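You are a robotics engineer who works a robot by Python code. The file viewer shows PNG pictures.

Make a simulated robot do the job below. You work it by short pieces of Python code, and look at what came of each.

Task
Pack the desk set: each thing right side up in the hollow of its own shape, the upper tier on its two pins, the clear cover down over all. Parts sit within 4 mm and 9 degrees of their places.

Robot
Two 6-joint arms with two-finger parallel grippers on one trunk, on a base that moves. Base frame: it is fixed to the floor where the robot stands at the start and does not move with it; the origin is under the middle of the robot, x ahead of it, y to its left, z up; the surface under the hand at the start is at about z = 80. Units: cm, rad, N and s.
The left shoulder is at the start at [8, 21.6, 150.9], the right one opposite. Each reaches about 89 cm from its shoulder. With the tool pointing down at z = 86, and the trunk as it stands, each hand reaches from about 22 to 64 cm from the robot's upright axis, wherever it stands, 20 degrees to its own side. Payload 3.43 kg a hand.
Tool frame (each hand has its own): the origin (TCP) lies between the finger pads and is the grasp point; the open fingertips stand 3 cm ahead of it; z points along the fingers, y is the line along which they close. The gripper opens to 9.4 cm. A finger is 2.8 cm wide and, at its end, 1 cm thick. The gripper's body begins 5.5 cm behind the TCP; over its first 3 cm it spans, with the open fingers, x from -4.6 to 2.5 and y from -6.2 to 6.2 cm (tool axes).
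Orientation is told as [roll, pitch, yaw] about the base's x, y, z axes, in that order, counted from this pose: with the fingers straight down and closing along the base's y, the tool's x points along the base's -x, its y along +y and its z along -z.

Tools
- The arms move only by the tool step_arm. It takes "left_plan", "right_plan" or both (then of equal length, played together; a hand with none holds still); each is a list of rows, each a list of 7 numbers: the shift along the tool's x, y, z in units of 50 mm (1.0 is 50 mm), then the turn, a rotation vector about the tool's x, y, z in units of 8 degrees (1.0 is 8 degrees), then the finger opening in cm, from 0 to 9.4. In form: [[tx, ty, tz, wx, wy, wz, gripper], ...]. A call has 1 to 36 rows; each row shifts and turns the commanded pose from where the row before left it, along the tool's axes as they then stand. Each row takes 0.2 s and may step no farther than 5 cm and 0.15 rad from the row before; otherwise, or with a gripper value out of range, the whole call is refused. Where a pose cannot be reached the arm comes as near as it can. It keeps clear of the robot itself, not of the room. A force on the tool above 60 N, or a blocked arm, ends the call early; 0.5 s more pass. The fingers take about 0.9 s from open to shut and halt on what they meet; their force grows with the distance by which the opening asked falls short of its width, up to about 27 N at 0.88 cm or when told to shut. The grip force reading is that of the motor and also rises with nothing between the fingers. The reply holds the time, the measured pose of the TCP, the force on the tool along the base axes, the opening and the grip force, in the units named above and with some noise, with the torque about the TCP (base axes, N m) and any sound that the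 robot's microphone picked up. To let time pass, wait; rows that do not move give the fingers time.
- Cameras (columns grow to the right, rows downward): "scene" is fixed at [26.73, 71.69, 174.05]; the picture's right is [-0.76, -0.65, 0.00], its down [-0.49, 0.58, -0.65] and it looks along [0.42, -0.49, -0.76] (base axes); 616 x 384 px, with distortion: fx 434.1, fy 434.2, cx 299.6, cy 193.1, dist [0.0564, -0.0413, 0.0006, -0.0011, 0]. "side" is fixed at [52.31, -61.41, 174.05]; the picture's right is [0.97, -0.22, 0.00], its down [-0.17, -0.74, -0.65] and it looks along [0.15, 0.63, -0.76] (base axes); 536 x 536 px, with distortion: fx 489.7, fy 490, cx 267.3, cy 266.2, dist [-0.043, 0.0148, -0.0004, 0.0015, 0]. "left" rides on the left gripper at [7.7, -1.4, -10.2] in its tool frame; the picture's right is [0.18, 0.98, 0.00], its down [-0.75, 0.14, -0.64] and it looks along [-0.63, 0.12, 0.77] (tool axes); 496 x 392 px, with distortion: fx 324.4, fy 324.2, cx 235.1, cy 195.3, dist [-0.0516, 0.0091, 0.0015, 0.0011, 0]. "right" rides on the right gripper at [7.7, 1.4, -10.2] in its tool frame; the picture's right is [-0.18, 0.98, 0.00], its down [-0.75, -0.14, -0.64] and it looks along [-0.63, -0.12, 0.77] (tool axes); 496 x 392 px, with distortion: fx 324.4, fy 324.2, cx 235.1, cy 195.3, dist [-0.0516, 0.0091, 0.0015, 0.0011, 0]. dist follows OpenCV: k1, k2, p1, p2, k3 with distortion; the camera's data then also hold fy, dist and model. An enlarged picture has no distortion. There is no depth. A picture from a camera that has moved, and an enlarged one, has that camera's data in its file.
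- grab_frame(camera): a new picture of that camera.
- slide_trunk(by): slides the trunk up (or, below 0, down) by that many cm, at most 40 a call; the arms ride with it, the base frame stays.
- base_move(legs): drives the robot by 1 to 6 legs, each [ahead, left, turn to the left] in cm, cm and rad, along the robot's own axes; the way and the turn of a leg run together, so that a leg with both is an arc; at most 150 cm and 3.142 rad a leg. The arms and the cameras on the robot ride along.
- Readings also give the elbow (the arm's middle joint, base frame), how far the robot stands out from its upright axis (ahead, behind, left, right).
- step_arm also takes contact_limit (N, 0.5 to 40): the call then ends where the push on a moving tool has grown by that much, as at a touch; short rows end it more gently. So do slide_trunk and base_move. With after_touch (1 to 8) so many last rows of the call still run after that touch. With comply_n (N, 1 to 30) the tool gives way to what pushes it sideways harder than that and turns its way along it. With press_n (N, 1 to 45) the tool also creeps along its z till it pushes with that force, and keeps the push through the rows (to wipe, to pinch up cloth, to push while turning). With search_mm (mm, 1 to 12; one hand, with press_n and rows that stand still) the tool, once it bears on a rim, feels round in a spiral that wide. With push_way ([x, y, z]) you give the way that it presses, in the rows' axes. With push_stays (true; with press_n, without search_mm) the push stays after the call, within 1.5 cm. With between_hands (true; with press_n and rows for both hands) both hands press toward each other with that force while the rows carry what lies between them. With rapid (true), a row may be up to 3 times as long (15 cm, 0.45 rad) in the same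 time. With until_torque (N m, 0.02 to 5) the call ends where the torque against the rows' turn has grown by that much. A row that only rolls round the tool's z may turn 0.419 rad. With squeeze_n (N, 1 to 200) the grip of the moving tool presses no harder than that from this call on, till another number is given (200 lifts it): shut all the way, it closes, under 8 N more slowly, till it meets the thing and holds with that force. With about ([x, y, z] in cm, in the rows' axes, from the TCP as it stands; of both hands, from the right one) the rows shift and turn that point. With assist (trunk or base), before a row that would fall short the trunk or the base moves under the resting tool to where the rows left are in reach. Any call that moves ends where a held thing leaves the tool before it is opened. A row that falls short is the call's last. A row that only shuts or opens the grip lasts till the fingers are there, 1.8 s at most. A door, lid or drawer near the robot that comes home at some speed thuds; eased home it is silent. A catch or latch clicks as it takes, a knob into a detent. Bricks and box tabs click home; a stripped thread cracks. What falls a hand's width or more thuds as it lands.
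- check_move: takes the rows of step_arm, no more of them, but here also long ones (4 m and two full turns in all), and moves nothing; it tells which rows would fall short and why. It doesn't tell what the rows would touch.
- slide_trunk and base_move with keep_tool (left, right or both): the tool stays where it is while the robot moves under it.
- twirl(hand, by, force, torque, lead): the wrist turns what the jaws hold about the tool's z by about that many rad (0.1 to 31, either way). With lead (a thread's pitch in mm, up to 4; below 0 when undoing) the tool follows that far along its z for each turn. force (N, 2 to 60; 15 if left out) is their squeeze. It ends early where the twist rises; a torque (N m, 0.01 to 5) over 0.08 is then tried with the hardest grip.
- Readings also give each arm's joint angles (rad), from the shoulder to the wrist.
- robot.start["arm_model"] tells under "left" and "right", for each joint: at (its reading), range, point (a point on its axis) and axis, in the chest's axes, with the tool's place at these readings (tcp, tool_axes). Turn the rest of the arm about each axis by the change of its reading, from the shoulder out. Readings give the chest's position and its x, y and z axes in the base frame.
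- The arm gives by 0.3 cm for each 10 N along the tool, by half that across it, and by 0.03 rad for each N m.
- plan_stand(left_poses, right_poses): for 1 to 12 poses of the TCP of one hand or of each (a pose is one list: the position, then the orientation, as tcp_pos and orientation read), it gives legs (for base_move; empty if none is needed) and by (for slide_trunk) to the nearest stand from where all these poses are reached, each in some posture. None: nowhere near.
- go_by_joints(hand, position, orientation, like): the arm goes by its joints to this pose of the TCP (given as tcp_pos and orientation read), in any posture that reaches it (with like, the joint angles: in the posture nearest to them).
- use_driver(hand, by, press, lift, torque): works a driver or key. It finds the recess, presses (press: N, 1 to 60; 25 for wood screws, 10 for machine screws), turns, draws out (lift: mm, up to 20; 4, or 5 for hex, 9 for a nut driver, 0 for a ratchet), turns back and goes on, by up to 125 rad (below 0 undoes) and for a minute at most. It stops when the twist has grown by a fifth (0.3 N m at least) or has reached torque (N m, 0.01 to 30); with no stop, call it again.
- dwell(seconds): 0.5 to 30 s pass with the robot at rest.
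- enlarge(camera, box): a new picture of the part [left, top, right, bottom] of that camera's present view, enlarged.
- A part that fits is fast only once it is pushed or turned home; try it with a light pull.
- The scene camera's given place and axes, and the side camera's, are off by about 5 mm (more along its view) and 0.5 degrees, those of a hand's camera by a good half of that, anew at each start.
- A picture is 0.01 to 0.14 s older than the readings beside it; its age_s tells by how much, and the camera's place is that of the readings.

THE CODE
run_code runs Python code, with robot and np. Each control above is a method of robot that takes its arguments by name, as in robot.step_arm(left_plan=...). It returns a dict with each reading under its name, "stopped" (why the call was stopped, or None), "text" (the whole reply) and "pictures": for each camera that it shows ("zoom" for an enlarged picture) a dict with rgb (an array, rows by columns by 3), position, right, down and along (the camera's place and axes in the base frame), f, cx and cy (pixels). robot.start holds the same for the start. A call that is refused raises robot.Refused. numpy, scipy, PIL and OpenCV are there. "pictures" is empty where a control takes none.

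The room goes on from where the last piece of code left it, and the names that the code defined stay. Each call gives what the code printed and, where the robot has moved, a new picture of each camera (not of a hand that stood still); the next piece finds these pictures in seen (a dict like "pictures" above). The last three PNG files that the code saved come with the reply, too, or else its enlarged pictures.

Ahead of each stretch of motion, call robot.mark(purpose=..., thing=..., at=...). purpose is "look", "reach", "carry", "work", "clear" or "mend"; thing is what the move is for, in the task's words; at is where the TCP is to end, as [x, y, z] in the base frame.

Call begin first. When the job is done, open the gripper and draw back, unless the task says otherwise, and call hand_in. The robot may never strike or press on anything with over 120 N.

Request:
begin()

```text
The code runs in /workdir/runs/start0.
t: 0.0
left_tcp_pos: [40.93, 28.69, 104.24]
left_orientation: [-0.001, -0.002, 0.0]
left_ft_force: [-0.4, 0.1, -0.6]
left_moment: [0.02, 0.01, -0.03]
left_width: 9.41
left_grasp_force: 0.2
left_joint angles: [0.215, -0.005, 0.0, 2.019, 0.0, -2.011, -0.215]
left_elbow: [11.63, 22.23, 114.7]
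right_tcp_pos: [47.96, -10.33, 104.46]
right_orientation: [0.001, 0.0, 0.0]
right_ft_force: [0.2, 0.5, 0.4]
right_moment: [0.01, 0.01, -0.01]
right_width: 9.42
right_grasp_force: 0.1
right_joint angles: [-0.272, 0.201, 0.0, 1.766, 0.0, -1.967, 0.272]
right_elbow: [18.62, -18.46, 116.01]
trunk travel left (down, up): [-84.0, 0.0]
robot x, y, heading: [0.23, 0.33, 0.001]
stands out: [52.8, 33.2, 35.0, 30.4]
chest position: [-0.07, 0.06, 150.81]
chest axes: [[1.0, 0.0, -0.0002], [0.0, 1.0, 0.0], [0.0002, 0.0, 1.0]]
at 0 s; pictures: scene, right, left, side
```

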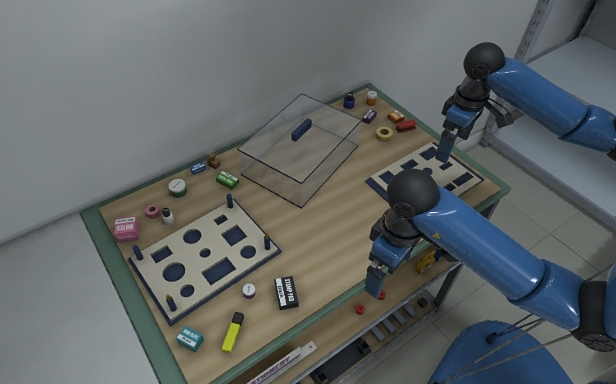

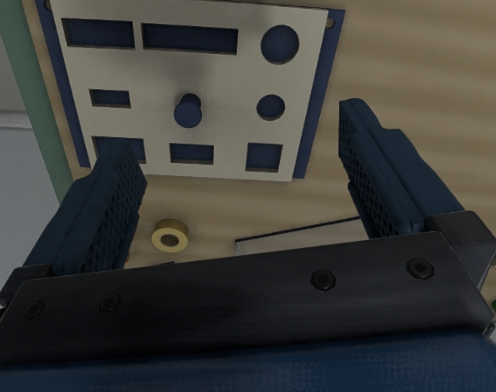

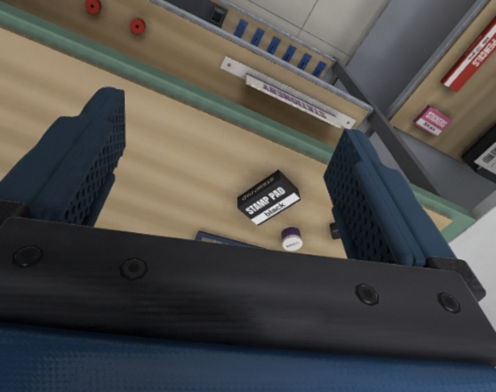

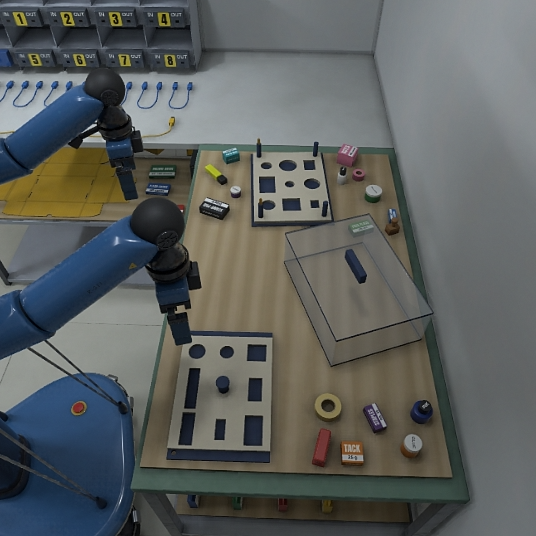

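```python
import numpy as np, cv2, os
from PIL import Image
print(robot.start.keys())
print(robot.start['text'][:1000])
S=robot.start['pictures']
for k,v in S.items():
    print(k,{a:(b if a!='rgb' else b.shape) for a,b in v.items()})
def save(p,name):
    Image.fromarray(p['rgb'] if isinstance(p,dict) else p).save(name)
r=robot.enlarge(camera='side',box=[190,125,410,255])
print(r['text'])
print({a:(b if a!='rgb' else b.shape) for a,b in r['pictures']['zoom'].items()})
save(r['pictures']['zoom'],'a.png')
r=robot.enlarge(camera='side',box=[150,315,450,485])
save(r['pictures']['zoom'],'b.png')
r=robot.enlarge(camera='scene',box=[100,140,320,360])
save(r['pictures']['zoom'],'c.png')
print(robot.start['arm_model'])
```

```text
dict_keys(['stopped', 'text', 't', 'left_tcp_pos', 'left_orientation', 'left_ft_force', 'left_moment', 'left_width', 'left_grasp_force', 'left_joint angles', 'left_elbow', 'right_tcp_pos', 'right_orientation', 'right_ft_force', 'right_moment', 'right_width', 'right_grasp_force', 'right_joint angles', 'right_elbow', 'trunk travel left (down, up)', 'robot x, y, heading', 'stands out', 'chest position', 'chest axes', 'pictures', 'arm_model'])
t: 0.0
left_tcp_pos: [40.93, 28.69, 104.24]
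left_orientation: [-0.001, -0.002, 0.0]
left_ft_force: [-0.4, 0.1, -0.6]
left_moment: [0.02, 0.01, -0.03]
left_width: 9.41
left_grasp_force: 0.2
left_joint angles: [0.215, -0.005, 0.0, 2.019, 0.0, -2.011, -0.215]
left_elbow: [11.63, 22.23, 114.7]
right_tcp_pos: [47.96, -10.33, 104.46]
right_orientation: [0.001, 0.0, 0.0]
right_ft_force: [0.2, 0.5, 0.4]
right_moment: [0.01, 0.01, -0.01]
right_width: 9.42
right_grasp_force: 0.1
right_joint angles: [-0.272, 0.201, 0.0, 1.766, 0.0, -1.967, 0.272]
right_elbow: [18.62, -18.46, 116.01]
trunk travel left (down, up): [-84.0, 0.0]
robot x, y, heading: [0.23, 0.33, 0.001]
stands out: [52.8, 33.2, 35.0, 30.4]
chest position: [-0.07, 0.06, 150.81]
chest axes: [[1.0, 0.0, -0.0002], [0.0, 1.0, 0.0], [0.0002, 0.0, 1.0]]
scene {'position': array([ 26.73,  71.69, 174.05]), 'right': array([-0.7631, -0.6463,  0.    ]), 'down': array([-0.4939,  0.5831, -0.645 ]), 'along': array([ 0.4169, -0.4922, -0.7641]), 'f': 434.1, 'cx': 299.6, 'cy': 193.1, 'fy': 434.2, 'dist': array([ 0.0564, -0.0413,  0.0006, -0.0011,  0.    ]), 'model': 'radial', 'age_s': 0.094, 'rgb': (384, 616, 3)}
right {'position': array([ 40.22,  -8.85, 114.52]), 'right': array([ 1.832e-01,  9.831e-01, -1.000e-04]), 'down': array([ 0.7541, -0.1405,  0.6416]), 'along': array([ 0.6307, -0.1177, -0.7671]), 'f': 324.4, 'cx': 235.1, 'cy': 195.3, 'fy': 324.2, 'dist': array([-0.0516,  0.0091,  0.0015,  0.0011,  0.    ]), 'model': 'radial', 'age_s': 0.048, 'rgb': (392, 496, 3)}
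left {'position': array([ 33.19,  27.3 , 114.43]), 'right': array([-1.848e-01,  9.828e-01,  8.000e-04]), 'down': array([0.7528, 0.1411, 0.643 ]), 'along': array([ 0.6317,  0.1194, -0.7659]), 'f': 324.4, 'cx': 235.1, 'cy': 195.3, 'fy': 324.2, 'dist': array([-0.0516,  0.0091,  0.0015,  0.0011,  0.    ]), 'model': 'radial', 'age_s': 0.04, 'rgb': (392, 496, 3)}
side {'position': array([ 52.31, -61.41, 174.05]), 'right': array([ 0.9744, -0.2249,  0.    ]), 'down': array([-0.1718, -0.7443, -0.6454]), 'along': array([ 0.1451,  0.6289, -0.7638]), 'f': 489.7, 'cx': 267.3, 'cy': 266.2, 'fy': 490.0, 'dist': array([-0.043 ,  0.0148, -0.0004,  0.0015,  0.    ]), 'model': 'radial', 'age_s': 0.093, 'rgb': (536, 536, 3)}
2.42 times; it has an f, cx and cy of its own
{'position': array([ 52.31, -61.41, 174.05]), 'right': array([ 0.9744, -0.2249,  0.    ]), 'down': array([-0.1718, -0.7443, -0.6454]), 'along': array([ 0.1451,  0.6289, -0.7638]), 'f': 1186.9, 'cx': 188.3, 'cy': 453.5, 'age_s': 0.093, 'rgb': (536, 536, 3)}
{'left': {'at': [0.21502, -0.00611, 0.0, 2.01847, 0.0, -2.0101, -0.21485], 'range': [[-1.8675, 1.8675], [-1.15192, 2.16421], [0.0, 0.0], [0.03491, 2.56563], [-2.86234, 2.86234], [-2.00713, 2.00713], [-3.00197, 3.00197]], 'point': [[7.97, 21.56, 10.21], [7.97, 21.56, 0.02], [7.91, 21.54, -10.85], [11.38, 22.3, -36.24], [21.9, 24.6, -35.24], [40.97, 28.76, -26.01], [40.99, 28.77, -33.01]], 'axis': [[-0.0002, 0.0, 1.0], [0.2133, -0.977, 0.0], [0.0, 0.0, 0.0], [0.2133, -0.977, 0.0], [-0.8832, -0.1928, -0.4276], [0.2133, -0.977, 0.0], [-0.0025, -0.0006, 1.0]], 'slides': [False, False, False, False, False, False, False], 'tcp': [41.02, 28.77, -46.51], 'tool_axes': [[-1.0, 0.0, -0.0025], [0.0, 1.0, 0.0006], [0.0025, 0.0006, -1.0]]}, 'right': {'at': [-0.27262, 0.20019, 0.0, 1.7661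, 0.0, -1.96629, 0.27262], 'range': [[-1.8675, 1.8675], [-1.15192, 2.16421], [0.0, 0.0], [0.03491, 2.56563], [-2.86234, 2.86234], [-2.00713, 2.00713], [-3.00197, 3.00197]], 'point': [[7.97, -21.57, 10.21], [7.97, -21.57, 0.02], [10.06, -20.99, -10.63], [18.41, -18.65, -34.76], [28.82, -15.74, -34.26], [48.01, -10.38, -25.94], [48.01, -10.38, -32.94]], 'axis': [[0.0002, 0.0, -1.0], [0.2692, -0.9631, 0.0], [0.0, 0.0, 0.0], [0.2692, -0.9631, 0.0], [0.8887, 0.2484, 0.3854], [0.2692, -0.9631, 0.0001], [0.0002, 0.0, -1.0]], 'slides': [False, False, False, False, False, False, False], 'tcp': [48.01, -10.38, -46.44], 'tool_axes': [[-1.0, 0.0, -0.0002], [0.0, 1.0, 0.0], [0.0002, 0.0, -1.0]]}}
at 0 s; pictures: a.png, b.png, c.png
```

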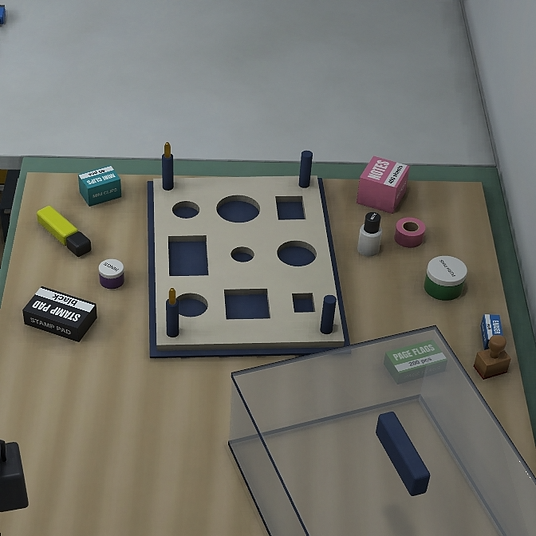

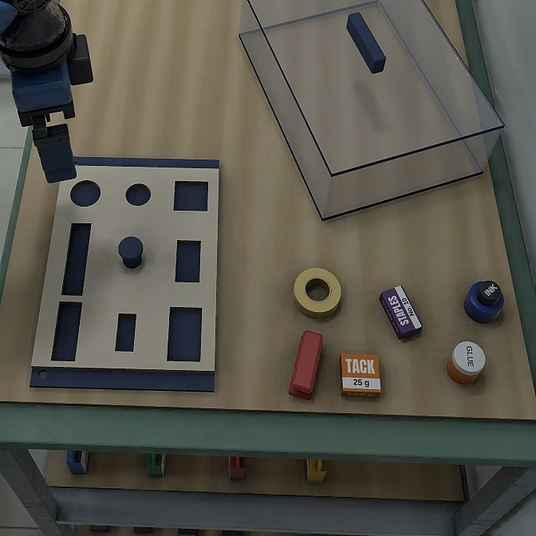

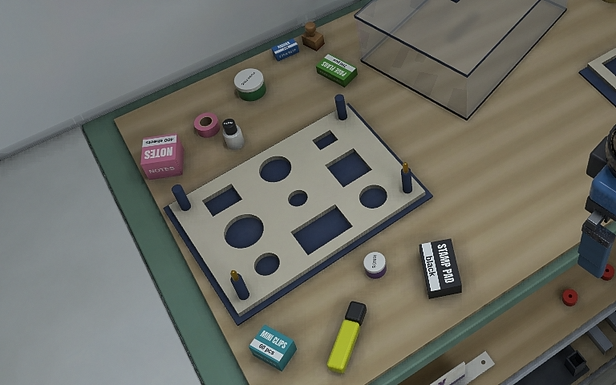

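```python
Z={}
def zoom(cam,box,name=None):
    r=robot.enlarge(camera=cam,box=box)
    p=r['pictures']['zoom']
    if name:
        Z[name]=p; save(p,name+'.png')
    return p
zoom('side',[240,130,340,230],'s_base')
zoom('side',[190,135,280,225],'s_l')
zoom('side',[325,140,425,240],'s_r')
```

```text
at 0 s; pictures: s_base.png, s_l.png, s_r.png
```

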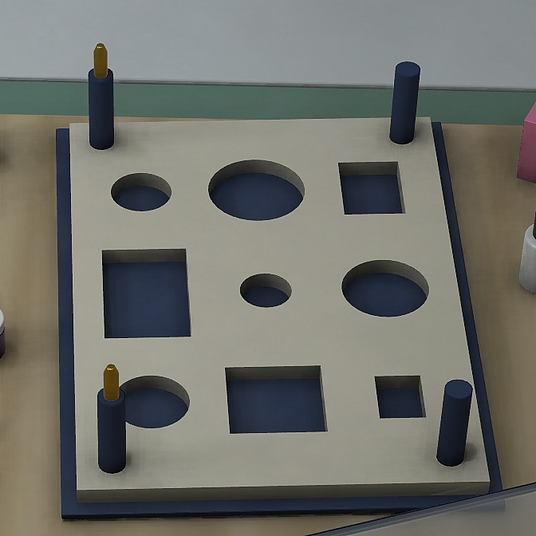

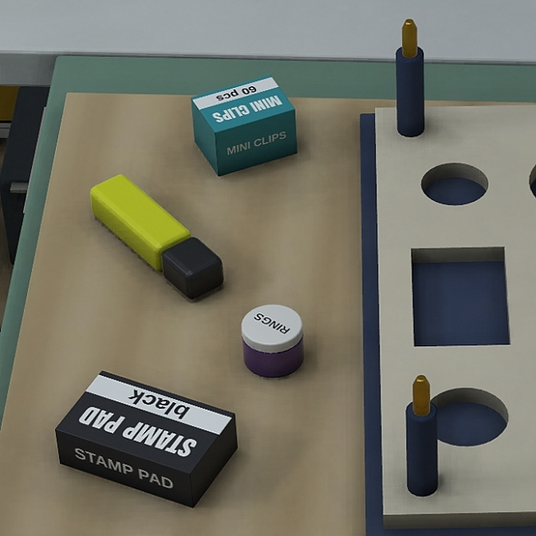

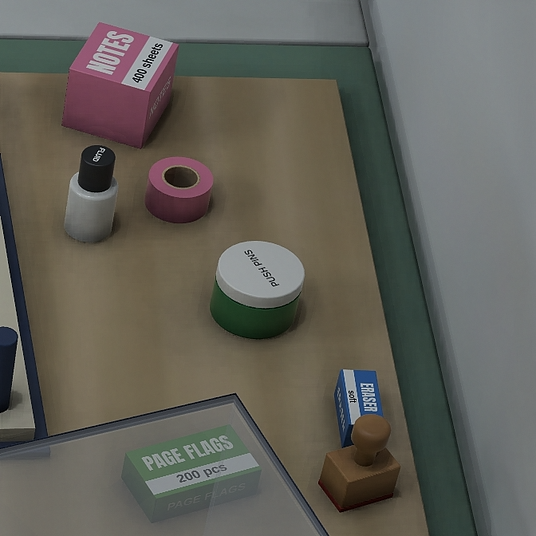

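```python
zoom('side',[150,325,290,465],'s_up')
zoom('side',[300,380,390,470],'s_r2')
zoom('side',[355,380,445,470],'s_r3')
```

```text
at 0 s; pictures: s_up.png, s_r2.png, s_r3.png
```

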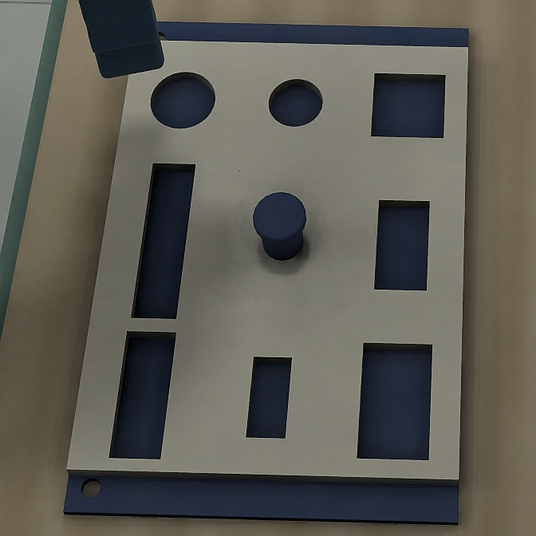

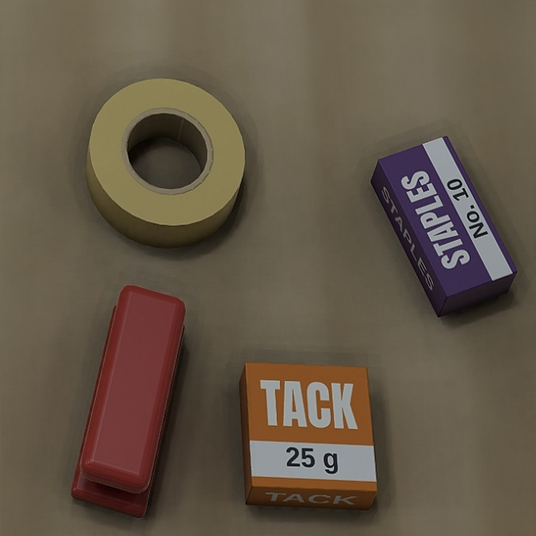

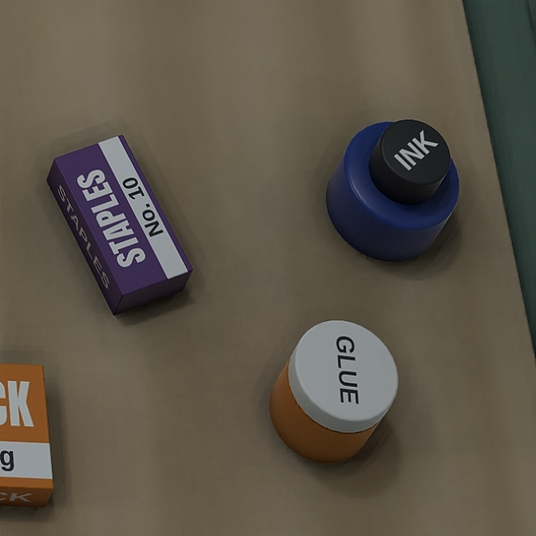

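```python
zoom('scene',[120,185,295,330],'c_base')
zoom('scene',[165,265,315,360],'c_l')
zoom('scene',[105,145,255,250],'c_r')
```

```text
at 0 s; pictures: c_base.png, c_l.png, c_r.png
```

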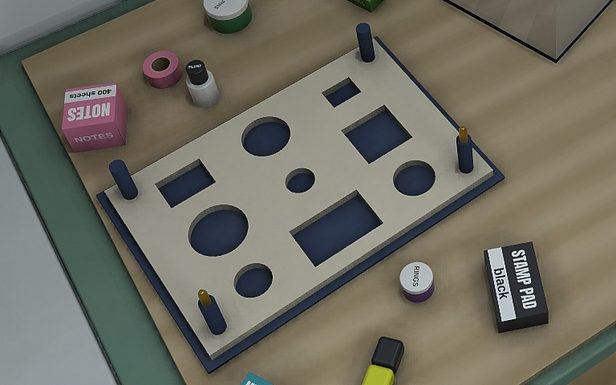

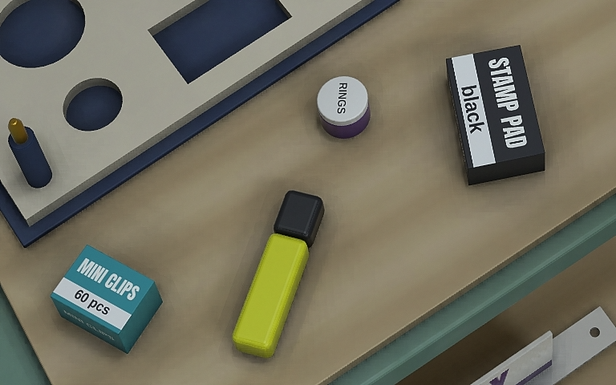

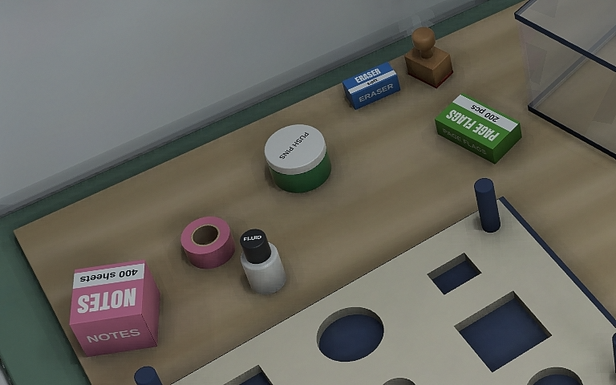

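```python
zoom('scene',[330,80,435,150],'c_r2')
zoom('scene',[355,125,495,215],'c_up')
zoom('scene',[220,85,380,215],'c_cov')
```

```text
at 0 s; pictures: c_r2.png, c_up.png, c_cov.png
```

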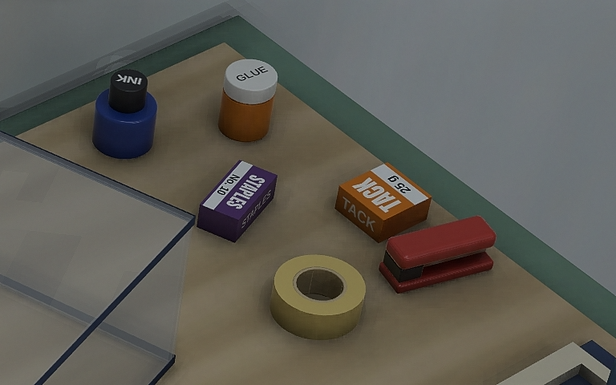

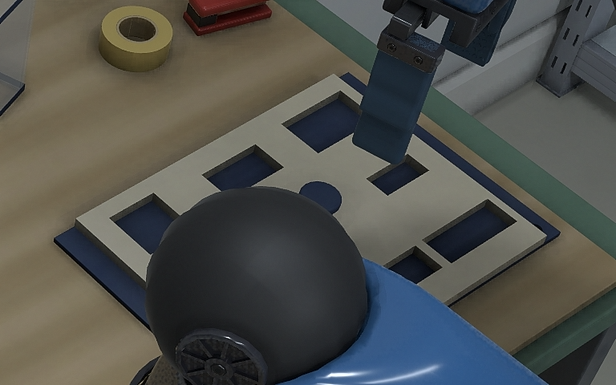

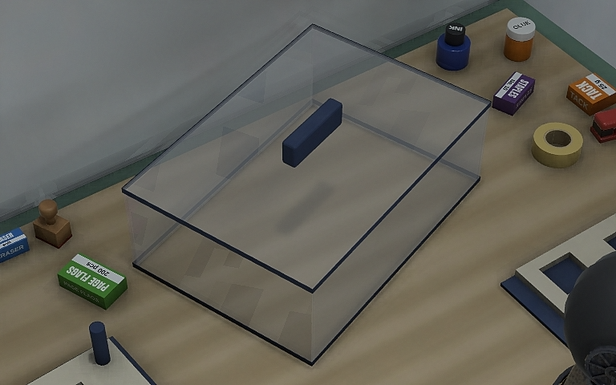

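```python
import time, pickle
def basis(p): return np.array([p['right'],p['down'],p['along']],float)
def orth(R):
    U,_,Vt=np.linalg.svd(R); return U@Vt
def ray(p,u,v):
    if 'dist' in p and p['dist'] is not None:
        K=np.array([[p['f'],0,p['cx']],[0,p.get('fy',p['f']),p['cy']],[0,0,1]])
        x,y=cv2.undistortPoints(np.array([[[u,v]]],float),K,np.array(p['dist']))[0,0]
    else:
        x=(u-p['cx'])/p['f']; y=(v-p['cy'])/p['f']
    d=basis(p).T@np.array([x,y,1.]); return d/np.linalg.norm(d)
def atz(p,u,v,z):
    d=ray(p,u,v); o=np.array(p['position']); return o+d*(z-o[2])/d[2]
def proj(p,X):
    X=np.asarray(X,float); c=(X-np.array(p['position']))@basis(p).T
    x=c[...,0]/c[...,2]; y=c[...,1]/c[...,2]
    if 'dist' in p and p['dist'] is not None:
        k1,k2,p1,p2,k3=p['dist']; r2=x*x+y*y; g=1+k1*r2+k2*r2*r2+k3*r2**3
        x,y=x*g+2*p1*x*y+p2*(r2+2*x*x), y*g+p1*(r2+2*y*y)+2*p2*x*y
    return np.stack([p['f']*x+p['cx'],p.get('fy',p['f'])*y+p['cy']],-1)
def tri(obs):
    A=np.zeros((3,3));b=np.zeros(3)
    for p,u,v in obs:
        d=ray(p,u,v);M=np.eye(3)-np.outer(d,d);A+=M;b+=M@np.array(p['position'])
    X=np.linalg.solve(A,b)
    return X,[np.linalg.norm(np.cross(X-np.array(p['position']),ray(p,u,v))) for p,u,v in obs]
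def mosaic(cam,box,scale=6,verbose=False):
    H,W={'side':(536,536),'scene':(384,616),'left':(392,496),'right':(392,496)}[cam]
    tw,th=W/scale,H/scale
    tiles=[]
    nx=max(1,int(np.ceil((box[2]-box[0]-tw)/(tw*0.85)))+1); ny=max(1,int(np.ceil((box[3]-box[1]-th)/(th*0.85)))+1)
    for x in np.linspace(box[0],max(box[0],box[2]-tw),nx):
        for y in np.linspace(box[1],max(box[1],box[3]-th),ny):
            x0=int(min(x,W-tw)); y0=int(min(y,H-th))
            tiles.append(robot.enlarge(camera=cam,box=[x0,y0,min(W,x0+int(round(tw))),min(H,y0+int(round(th)))])['pictures']['zoom'])
    F=np.median([t['f'] for t in tiles])
    xs=[];ys=[]
    for t in tiles:
        xs+=[-t['cx']/t['f']*F,(W-1-t['cx'])/t['f']*F]; ys+=[-t['cy']/t['f']*F,(H-1-t['cy'])/t['f']*F]
    cx=-np.floor(min(xs));cy=-np.floor(min(ys));Wm=int(max(xs)+cx)+1;Hm=int(max(ys)+cy)+1
    acc=np.zeros((Hm,Wm,3),np.float32);ws=np.zeros((Hm,Wm),np.float32)
    wy=np.minimum(np.arange(H),np.arange(H)[::-1]);wx=np.minimum(np.arange(W),np.arange(W)[::-1])
    w=np.clip(np.minimum(wy[:,None],wx[None,:])/30.,0,1).astype(np.float32)
    for t in tiles:
        s=F/t['f'];M=np.array([[s,0,cx-s*t['cx']],[0,s,cy-s*t['cy']]])
        ww=cv2.warpAffine(w,M,(Wm,Hm))
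        acc+=cv2.warpAffine(t['rgb'].astype(np.float32),M,(Wm,Hm),flags=cv2.INTER_CUBIC)*ww[...,None];ws+=ww
    out={k:tiles[0][k] for k in ['position','right','down','along']}
    out.update(f=F,cx=cx,cy=cy,rgb=np.clip(acc/np.maximum(ws,1e-6)[...,None],0,255).astype(np.uint8))
    if verbose: print(len(tiles),Wm,Hm,F)
    return out
t0=time.time()
MS=mosaic('side',[130,125,480,500],verbose=True)
print(time.time()-t0)
MC=mosaic('scene',[75,75,515,384],verbose=True)
print(time.time()-t0)
pickle.dump((MS,MC),open('m0.pkl','wb'))
def ortho(p,z,xr,yr,res=0.05):
    # picture: up = +x, left = +y
    xs=np.arange(xr[1],xr[0],-res); ys=np.arange(yr[1],yr[0],-res)
    X=np.stack(np.broadcast_arrays(xs[:,None],ys[None,:],np.array(z)),-1)
    uv=proj(p,X).astype(np.float32)
    return cv2.remap(p['rgb'],uv[...,0],uv[...,1],cv2.INTER_LINEAR)
save(ortho(MS,80,(20,100),(-55,75),0.1),'a.png')
save(ortho(MC,80,(20,100),(-55,75),0.1),'b.png')
```

```text
25 2112 2257 2918.1
47.57038927078247
30 2627 1853 2616.9
95.37723803520203
at 0 s; pictures: a.png, b.png
```

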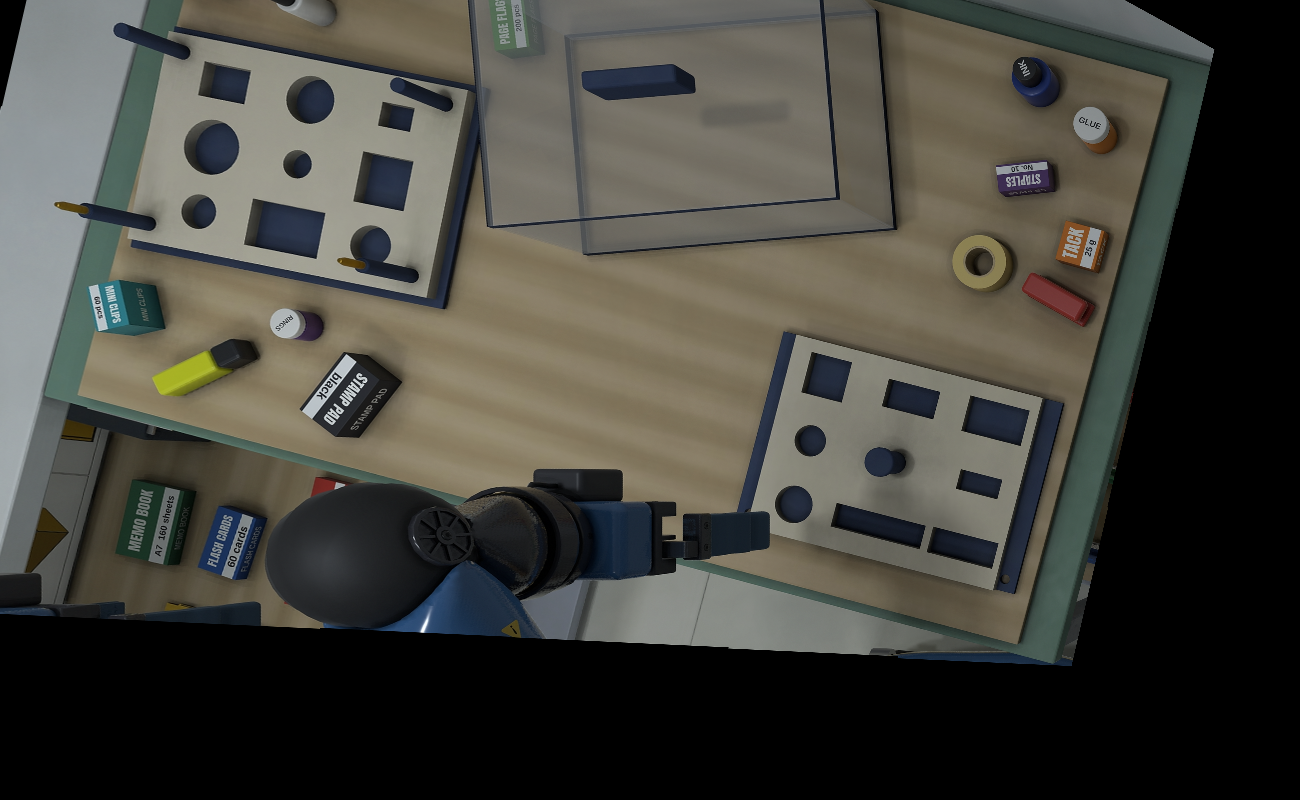

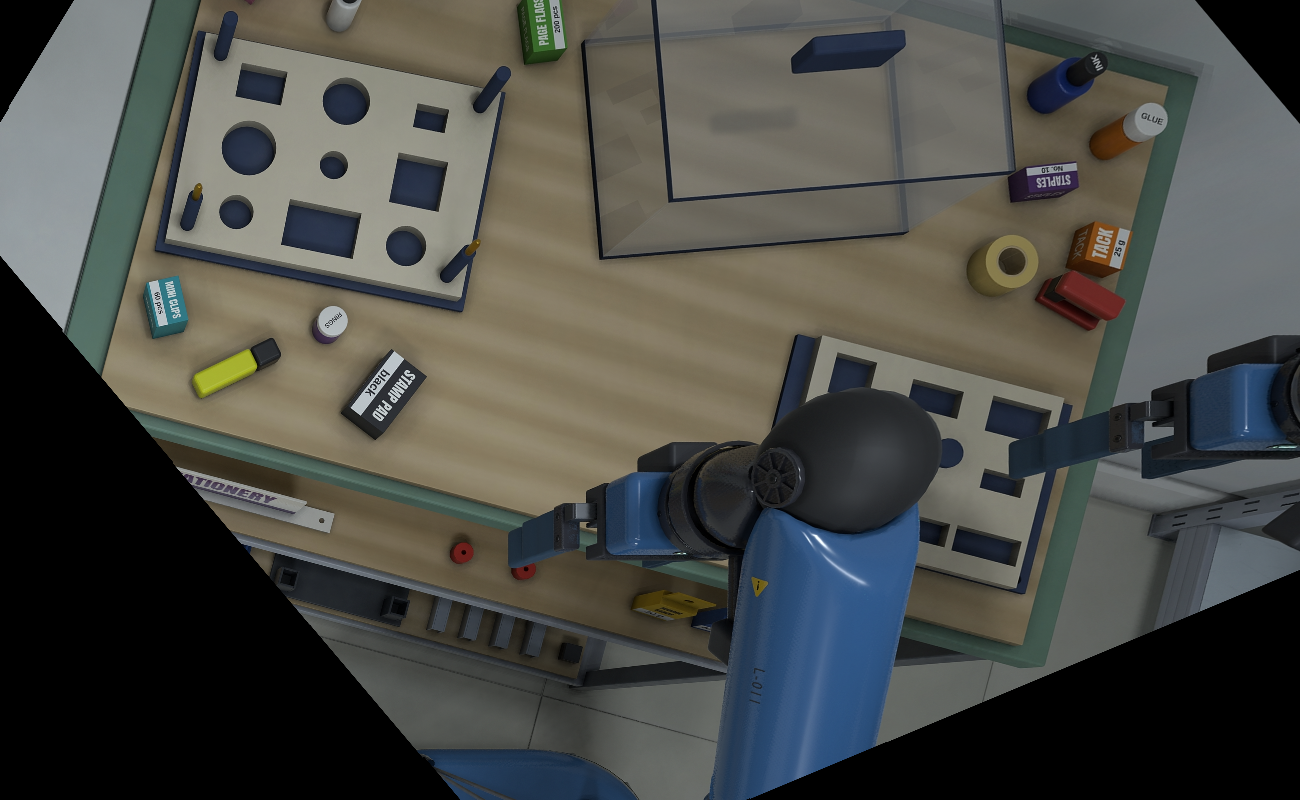

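```python
zoom('side',[0,270,266,536],'s_rob')
zoom('scene',[330,200,616,384],'c_rob')
zoom('side',[0,0,300,300],'s_left')
for P in ([106,20,83],[107,26,83],[102,50,83],[91,-29,83],[83,42,84]):
    for h in ('left','right'):
        try:
            r=robot.plan_stand(**{h+'_poses':[P+[0,0,-0.25]]})
            print(P,h,r['text'] if r else r)
        except Exception as e: print(P,h,e)
```

```text
[106, 20, 83] left legs: None
by: None
[106, 20, 83] right legs: None
by: None
[107, 26, 83] left legs: None
by: None
[107, 26, 83] right legs: None
by: None
[102, 50, 83] left legs: [[30.0, 37.5, 0.0], [0.0, 0.0, -0.262]]
by: -30.0
[102, 50, 83] right legs: [[22.5, 45.0, 0.0], [0.0, 0.0, 1.047]]
by: -30.0
[91, -29, 83] left legs: [[52.5, -67.5, 0.0]]
by: -10.0
[91, -29, 83] right legs: [[52.5, -67.5, 0.0], [0.0, 0.0, 1.047]]
by: -20.0
[83, 42, 84] left legs: [[22.5, 15.0, 0.0], [0.0, 0.0, -0.262]]
by: -20.0
[83, 42, 84] right legs: [[22.5, 45.0, 0.0], [0.0, 0.0, 0.524]]
by: -20.0
at 0 s; pictures: scene, side, s_rob.png, c_rob.png, s_left.png
```

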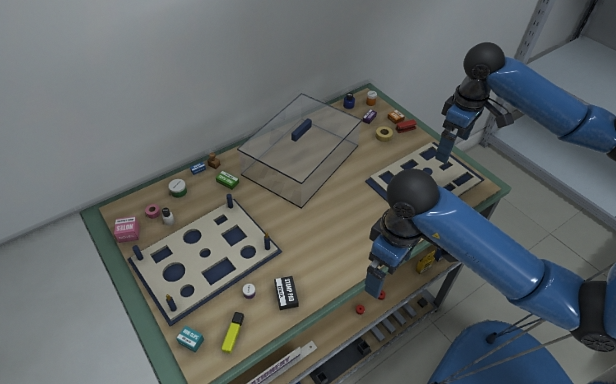

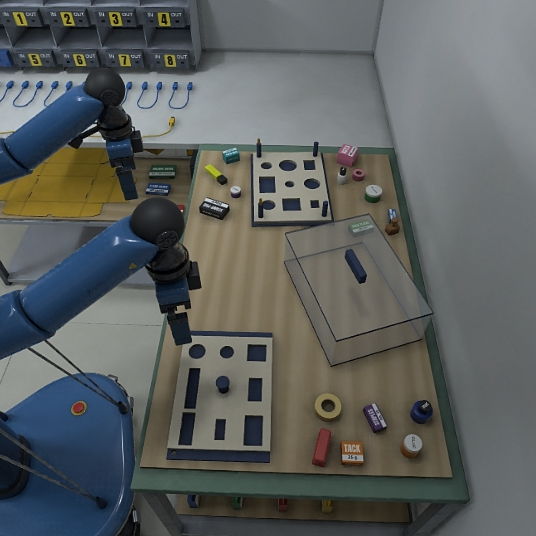

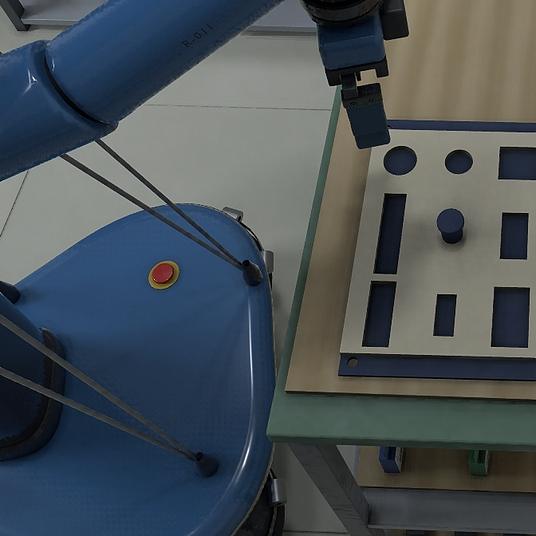

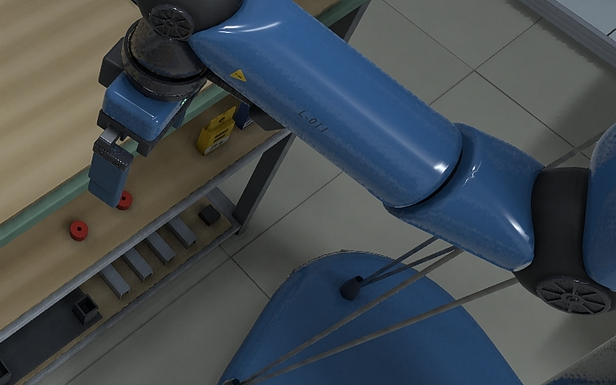

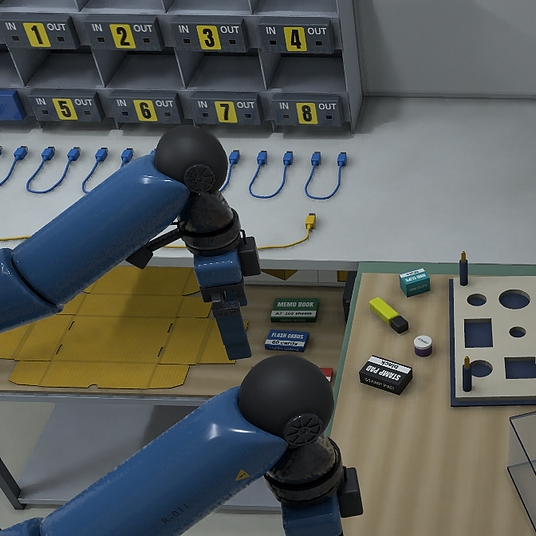

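```python
print(tri([(Z['s_rob'],206,464),(Z['c_rob'],351,288)]))
print(tri([(Z['s_rob'],252,272),(Z['c_rob'],228,384)]))
for z in (15,25,30):
  print(z,[np.round(atz(Z['s_rob'],u,v,z)[:2],1).tolist() for u,v in [(0,284),(100,232),(160,207),(200,204),(235,218),(262,250),(272,300),(274,400),(270,460),(255,510),(235,535)]])
  print(z,[np.round(atz(Z['c_rob'],u,v,z)[:2],1).tolist() for u,v in [(218,384),(250,330),(280,285),(310,260),(345,251),(390,260),(440,290),(480,330),(520,384)]])
# foam corners / hollows
pairs=[((102,250),(316,267)),((186,249),(290,233)),((191,336),(357,190)),((105,337),(383,223)),((225,367),(369,163)),((321,366),(342,131)),((328,431),(385,105)),((229,433),(413,137)),((100,45),(204,291)),((111,366),(463,127))]
for a,b in pairs: print(tri([(Z['s_base'],*a),(Z['c_base'],*b)]))
# table corners
print(tri([(Z['s_r'],337,80),(Z['c_r'],13,231)]))
for z in (80,):
    print(atz(Z['s_rob'],267,438,79),atz(Z['s_rob'],286,392,80),atz(Z['s_l'],66,93,80),atz(Z['s_l'],56,57,79))
zoom('scene',[230,230,520,384],'c_shelf')
```

```text
(array([ 15.02540727, -15.19967515,  28.15303778]), [np.float64(0.0191855621741561), np.float64(0.019185562174164207)])
(array([22.77343393, 11.57052336, 29.42753883]), [np.float64(0.10761732284536216), np.float64(0.10761732284536084)])
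15 [[-22.7, 26.4], [-6.5, 32.6], [3.8, 35.3], [10.9, 34.3], [17.1, 30.0], [21.6, 22.6], [22.8, 13.0], [22.3, -3.8], [21.3, -12.7], [18.7, -19.2], [15.8, -21.9]]
15 [[23.8, 6.7], [24.0, -4.8], [23.8, -15.4], [21.9, -23.1], [17.8, -28.9], [10.8, -32.5], [1.7, -32.9], [-6.2, -30.4], [-14.5, -25.8]]
25 [[-18.0, 20.9], [-2.8, 26.7], [6.9, 29.2], [13.5, 28.2], [19.3, 24.2], [23.5, 17.3], [24.7, 8.3], [24.2, -7.4], [23.2, -15.7], [20.9, -21.8], [18.1, -24.4]]
25 [[23.9, 10.8], [24.2, 0.0], [24.0, -9.9], [22.2, -17.2], [18.3, -22.5], [11.8, -26.0], [3.3, -26.3], [-4.2, -24.0], [-11.9, -19.6]]
30 [[-15.6, 18.1], [-1.0, 23.7], [8.4, 26.2], [14.8, 25.2], [20.4, 21.3], [24.5, 14.7], [25.6, 5.9], [25.1, -9.2], [24.2, -17.3], [21.9, -23.2], [19.2, -25.6]]
30 [[24.0, 12.8], [24.3, 2.4], [24.1, -7.2], [22.3, -14.2], [18.6, -19.4], [12.3, -22.7], [4.1, -23.0], [-3.1, -20.8], [-10.6, -16.6]]
(array([74.66638096, 47.54532124, 82.40252032]), [np.float64(0.3530189470976417), np.float64(0.353018947097655)])
(array([79.11533115, 46.71497818, 82.26672253]), [np.float64(0.4041485872393193), np.float64(0.4041485872393059)])
(array([77.72369689, 39.71852219, 82.33743591]), [np.float64(0.3699688437038611), np.float64(0.3699688437038896)])
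(array([73.32491473, 40.63295768, 82.3904386 ]), [np.float64(0.33445380139956715), np.float64(0.3344538013995384)])
(array([78.92249646, 36.95556926, 82.38875354]), [np.float64(0.30916852187234783), np.float64(0.30916852187236527)])
(array([83.75911401, 36.0146637 , 82.21887446]), [np.float64(0.40745872263275484), np.float64(0.4074587226327045)])
(array([82.79065866, 31.18539849, 82.2505734 ]), [np.float64(0.4040642688205257), np.float64(0.4040642688205267)])
(array([77.90569501, 32.15330283, 82.32579778]), [np.float64(0.33104613472938327), np.float64(0.3310461347293685)])
(array([76.58119252, 56.56174095, 89.00968954]), [np.float64(0.41087579912709843), np.float64(0.4108757991270931)])
(array([71.64594934, 31.3082758 , 88.85244735]), [np.float64(0.3393975951353901), np.float64(0.3393975951353771)])
(array([116.23496073,  50.76367684,  80.72435919]), [np.float64(0.4025647832807028), np.float64(0.4025647832807024)])
[ 33.57645068 -30.28488896  79.        ] [ 35.72246105 -26.85132508  80.        ] [60.50483678 67.24481698 80.        ] [60.50852251 71.92009136 79.        ]
at 0 s; pictures: c_shelf.png
```

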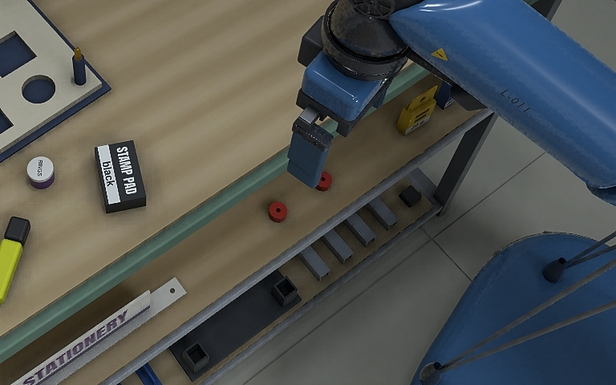

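```python
for i in range(4):
    t0=time.time(); r=robot.grab_frame(camera='right'); p=r['pictures']['right']
    print(time.time()-t0,[k for k in r.keys()],p['position'],p['along'],p['right'])
print(r['text'])
p=zoom('right',[20,0,360,260],'r_up'); print(p['position'],p['f'])
zoom('side',[130,240,230,350],'s_grip')
zoom('scene',[400,60,540,170],'c_grip')
```

```text
1.2572357654571533 ['stopped', 'text', 'taken', 'pictures'] [ 40.22  -8.85 114.52] [ 0.6307 -0.1177 -0.7671] [ 1.832e-01  9.831e-01 -1.000e-04]
0.6043686866760254 ['stopped', 'text', 'taken', 'pictures'] [ 40.22  -8.85 114.52] [ 0.6307 -0.1177 -0.7671] [ 1.832e-01  9.831e-01 -1.000e-04]
0.5544412136077881 ['stopped', 'text', 'taken', 'pictures'] [ 40.22  -8.85 114.52] [ 0.6307 -0.1177 -0.7671] [ 1.832e-01  9.831e-01 -1.000e-04]
0.5010113716125488 ['stopped', 'text', 'taken', 'pictures'] [ 40.22  -8.85 114.52] [ 0.6307 -0.1177 -0.7671] [ 1.832e-01  9.831e-01 -1.000e-04]
taken
[ 40.22  -8.85 114.52] 456.1
at 0 s; pictures: r_up.png, s_grip.png, c_grip.png
```

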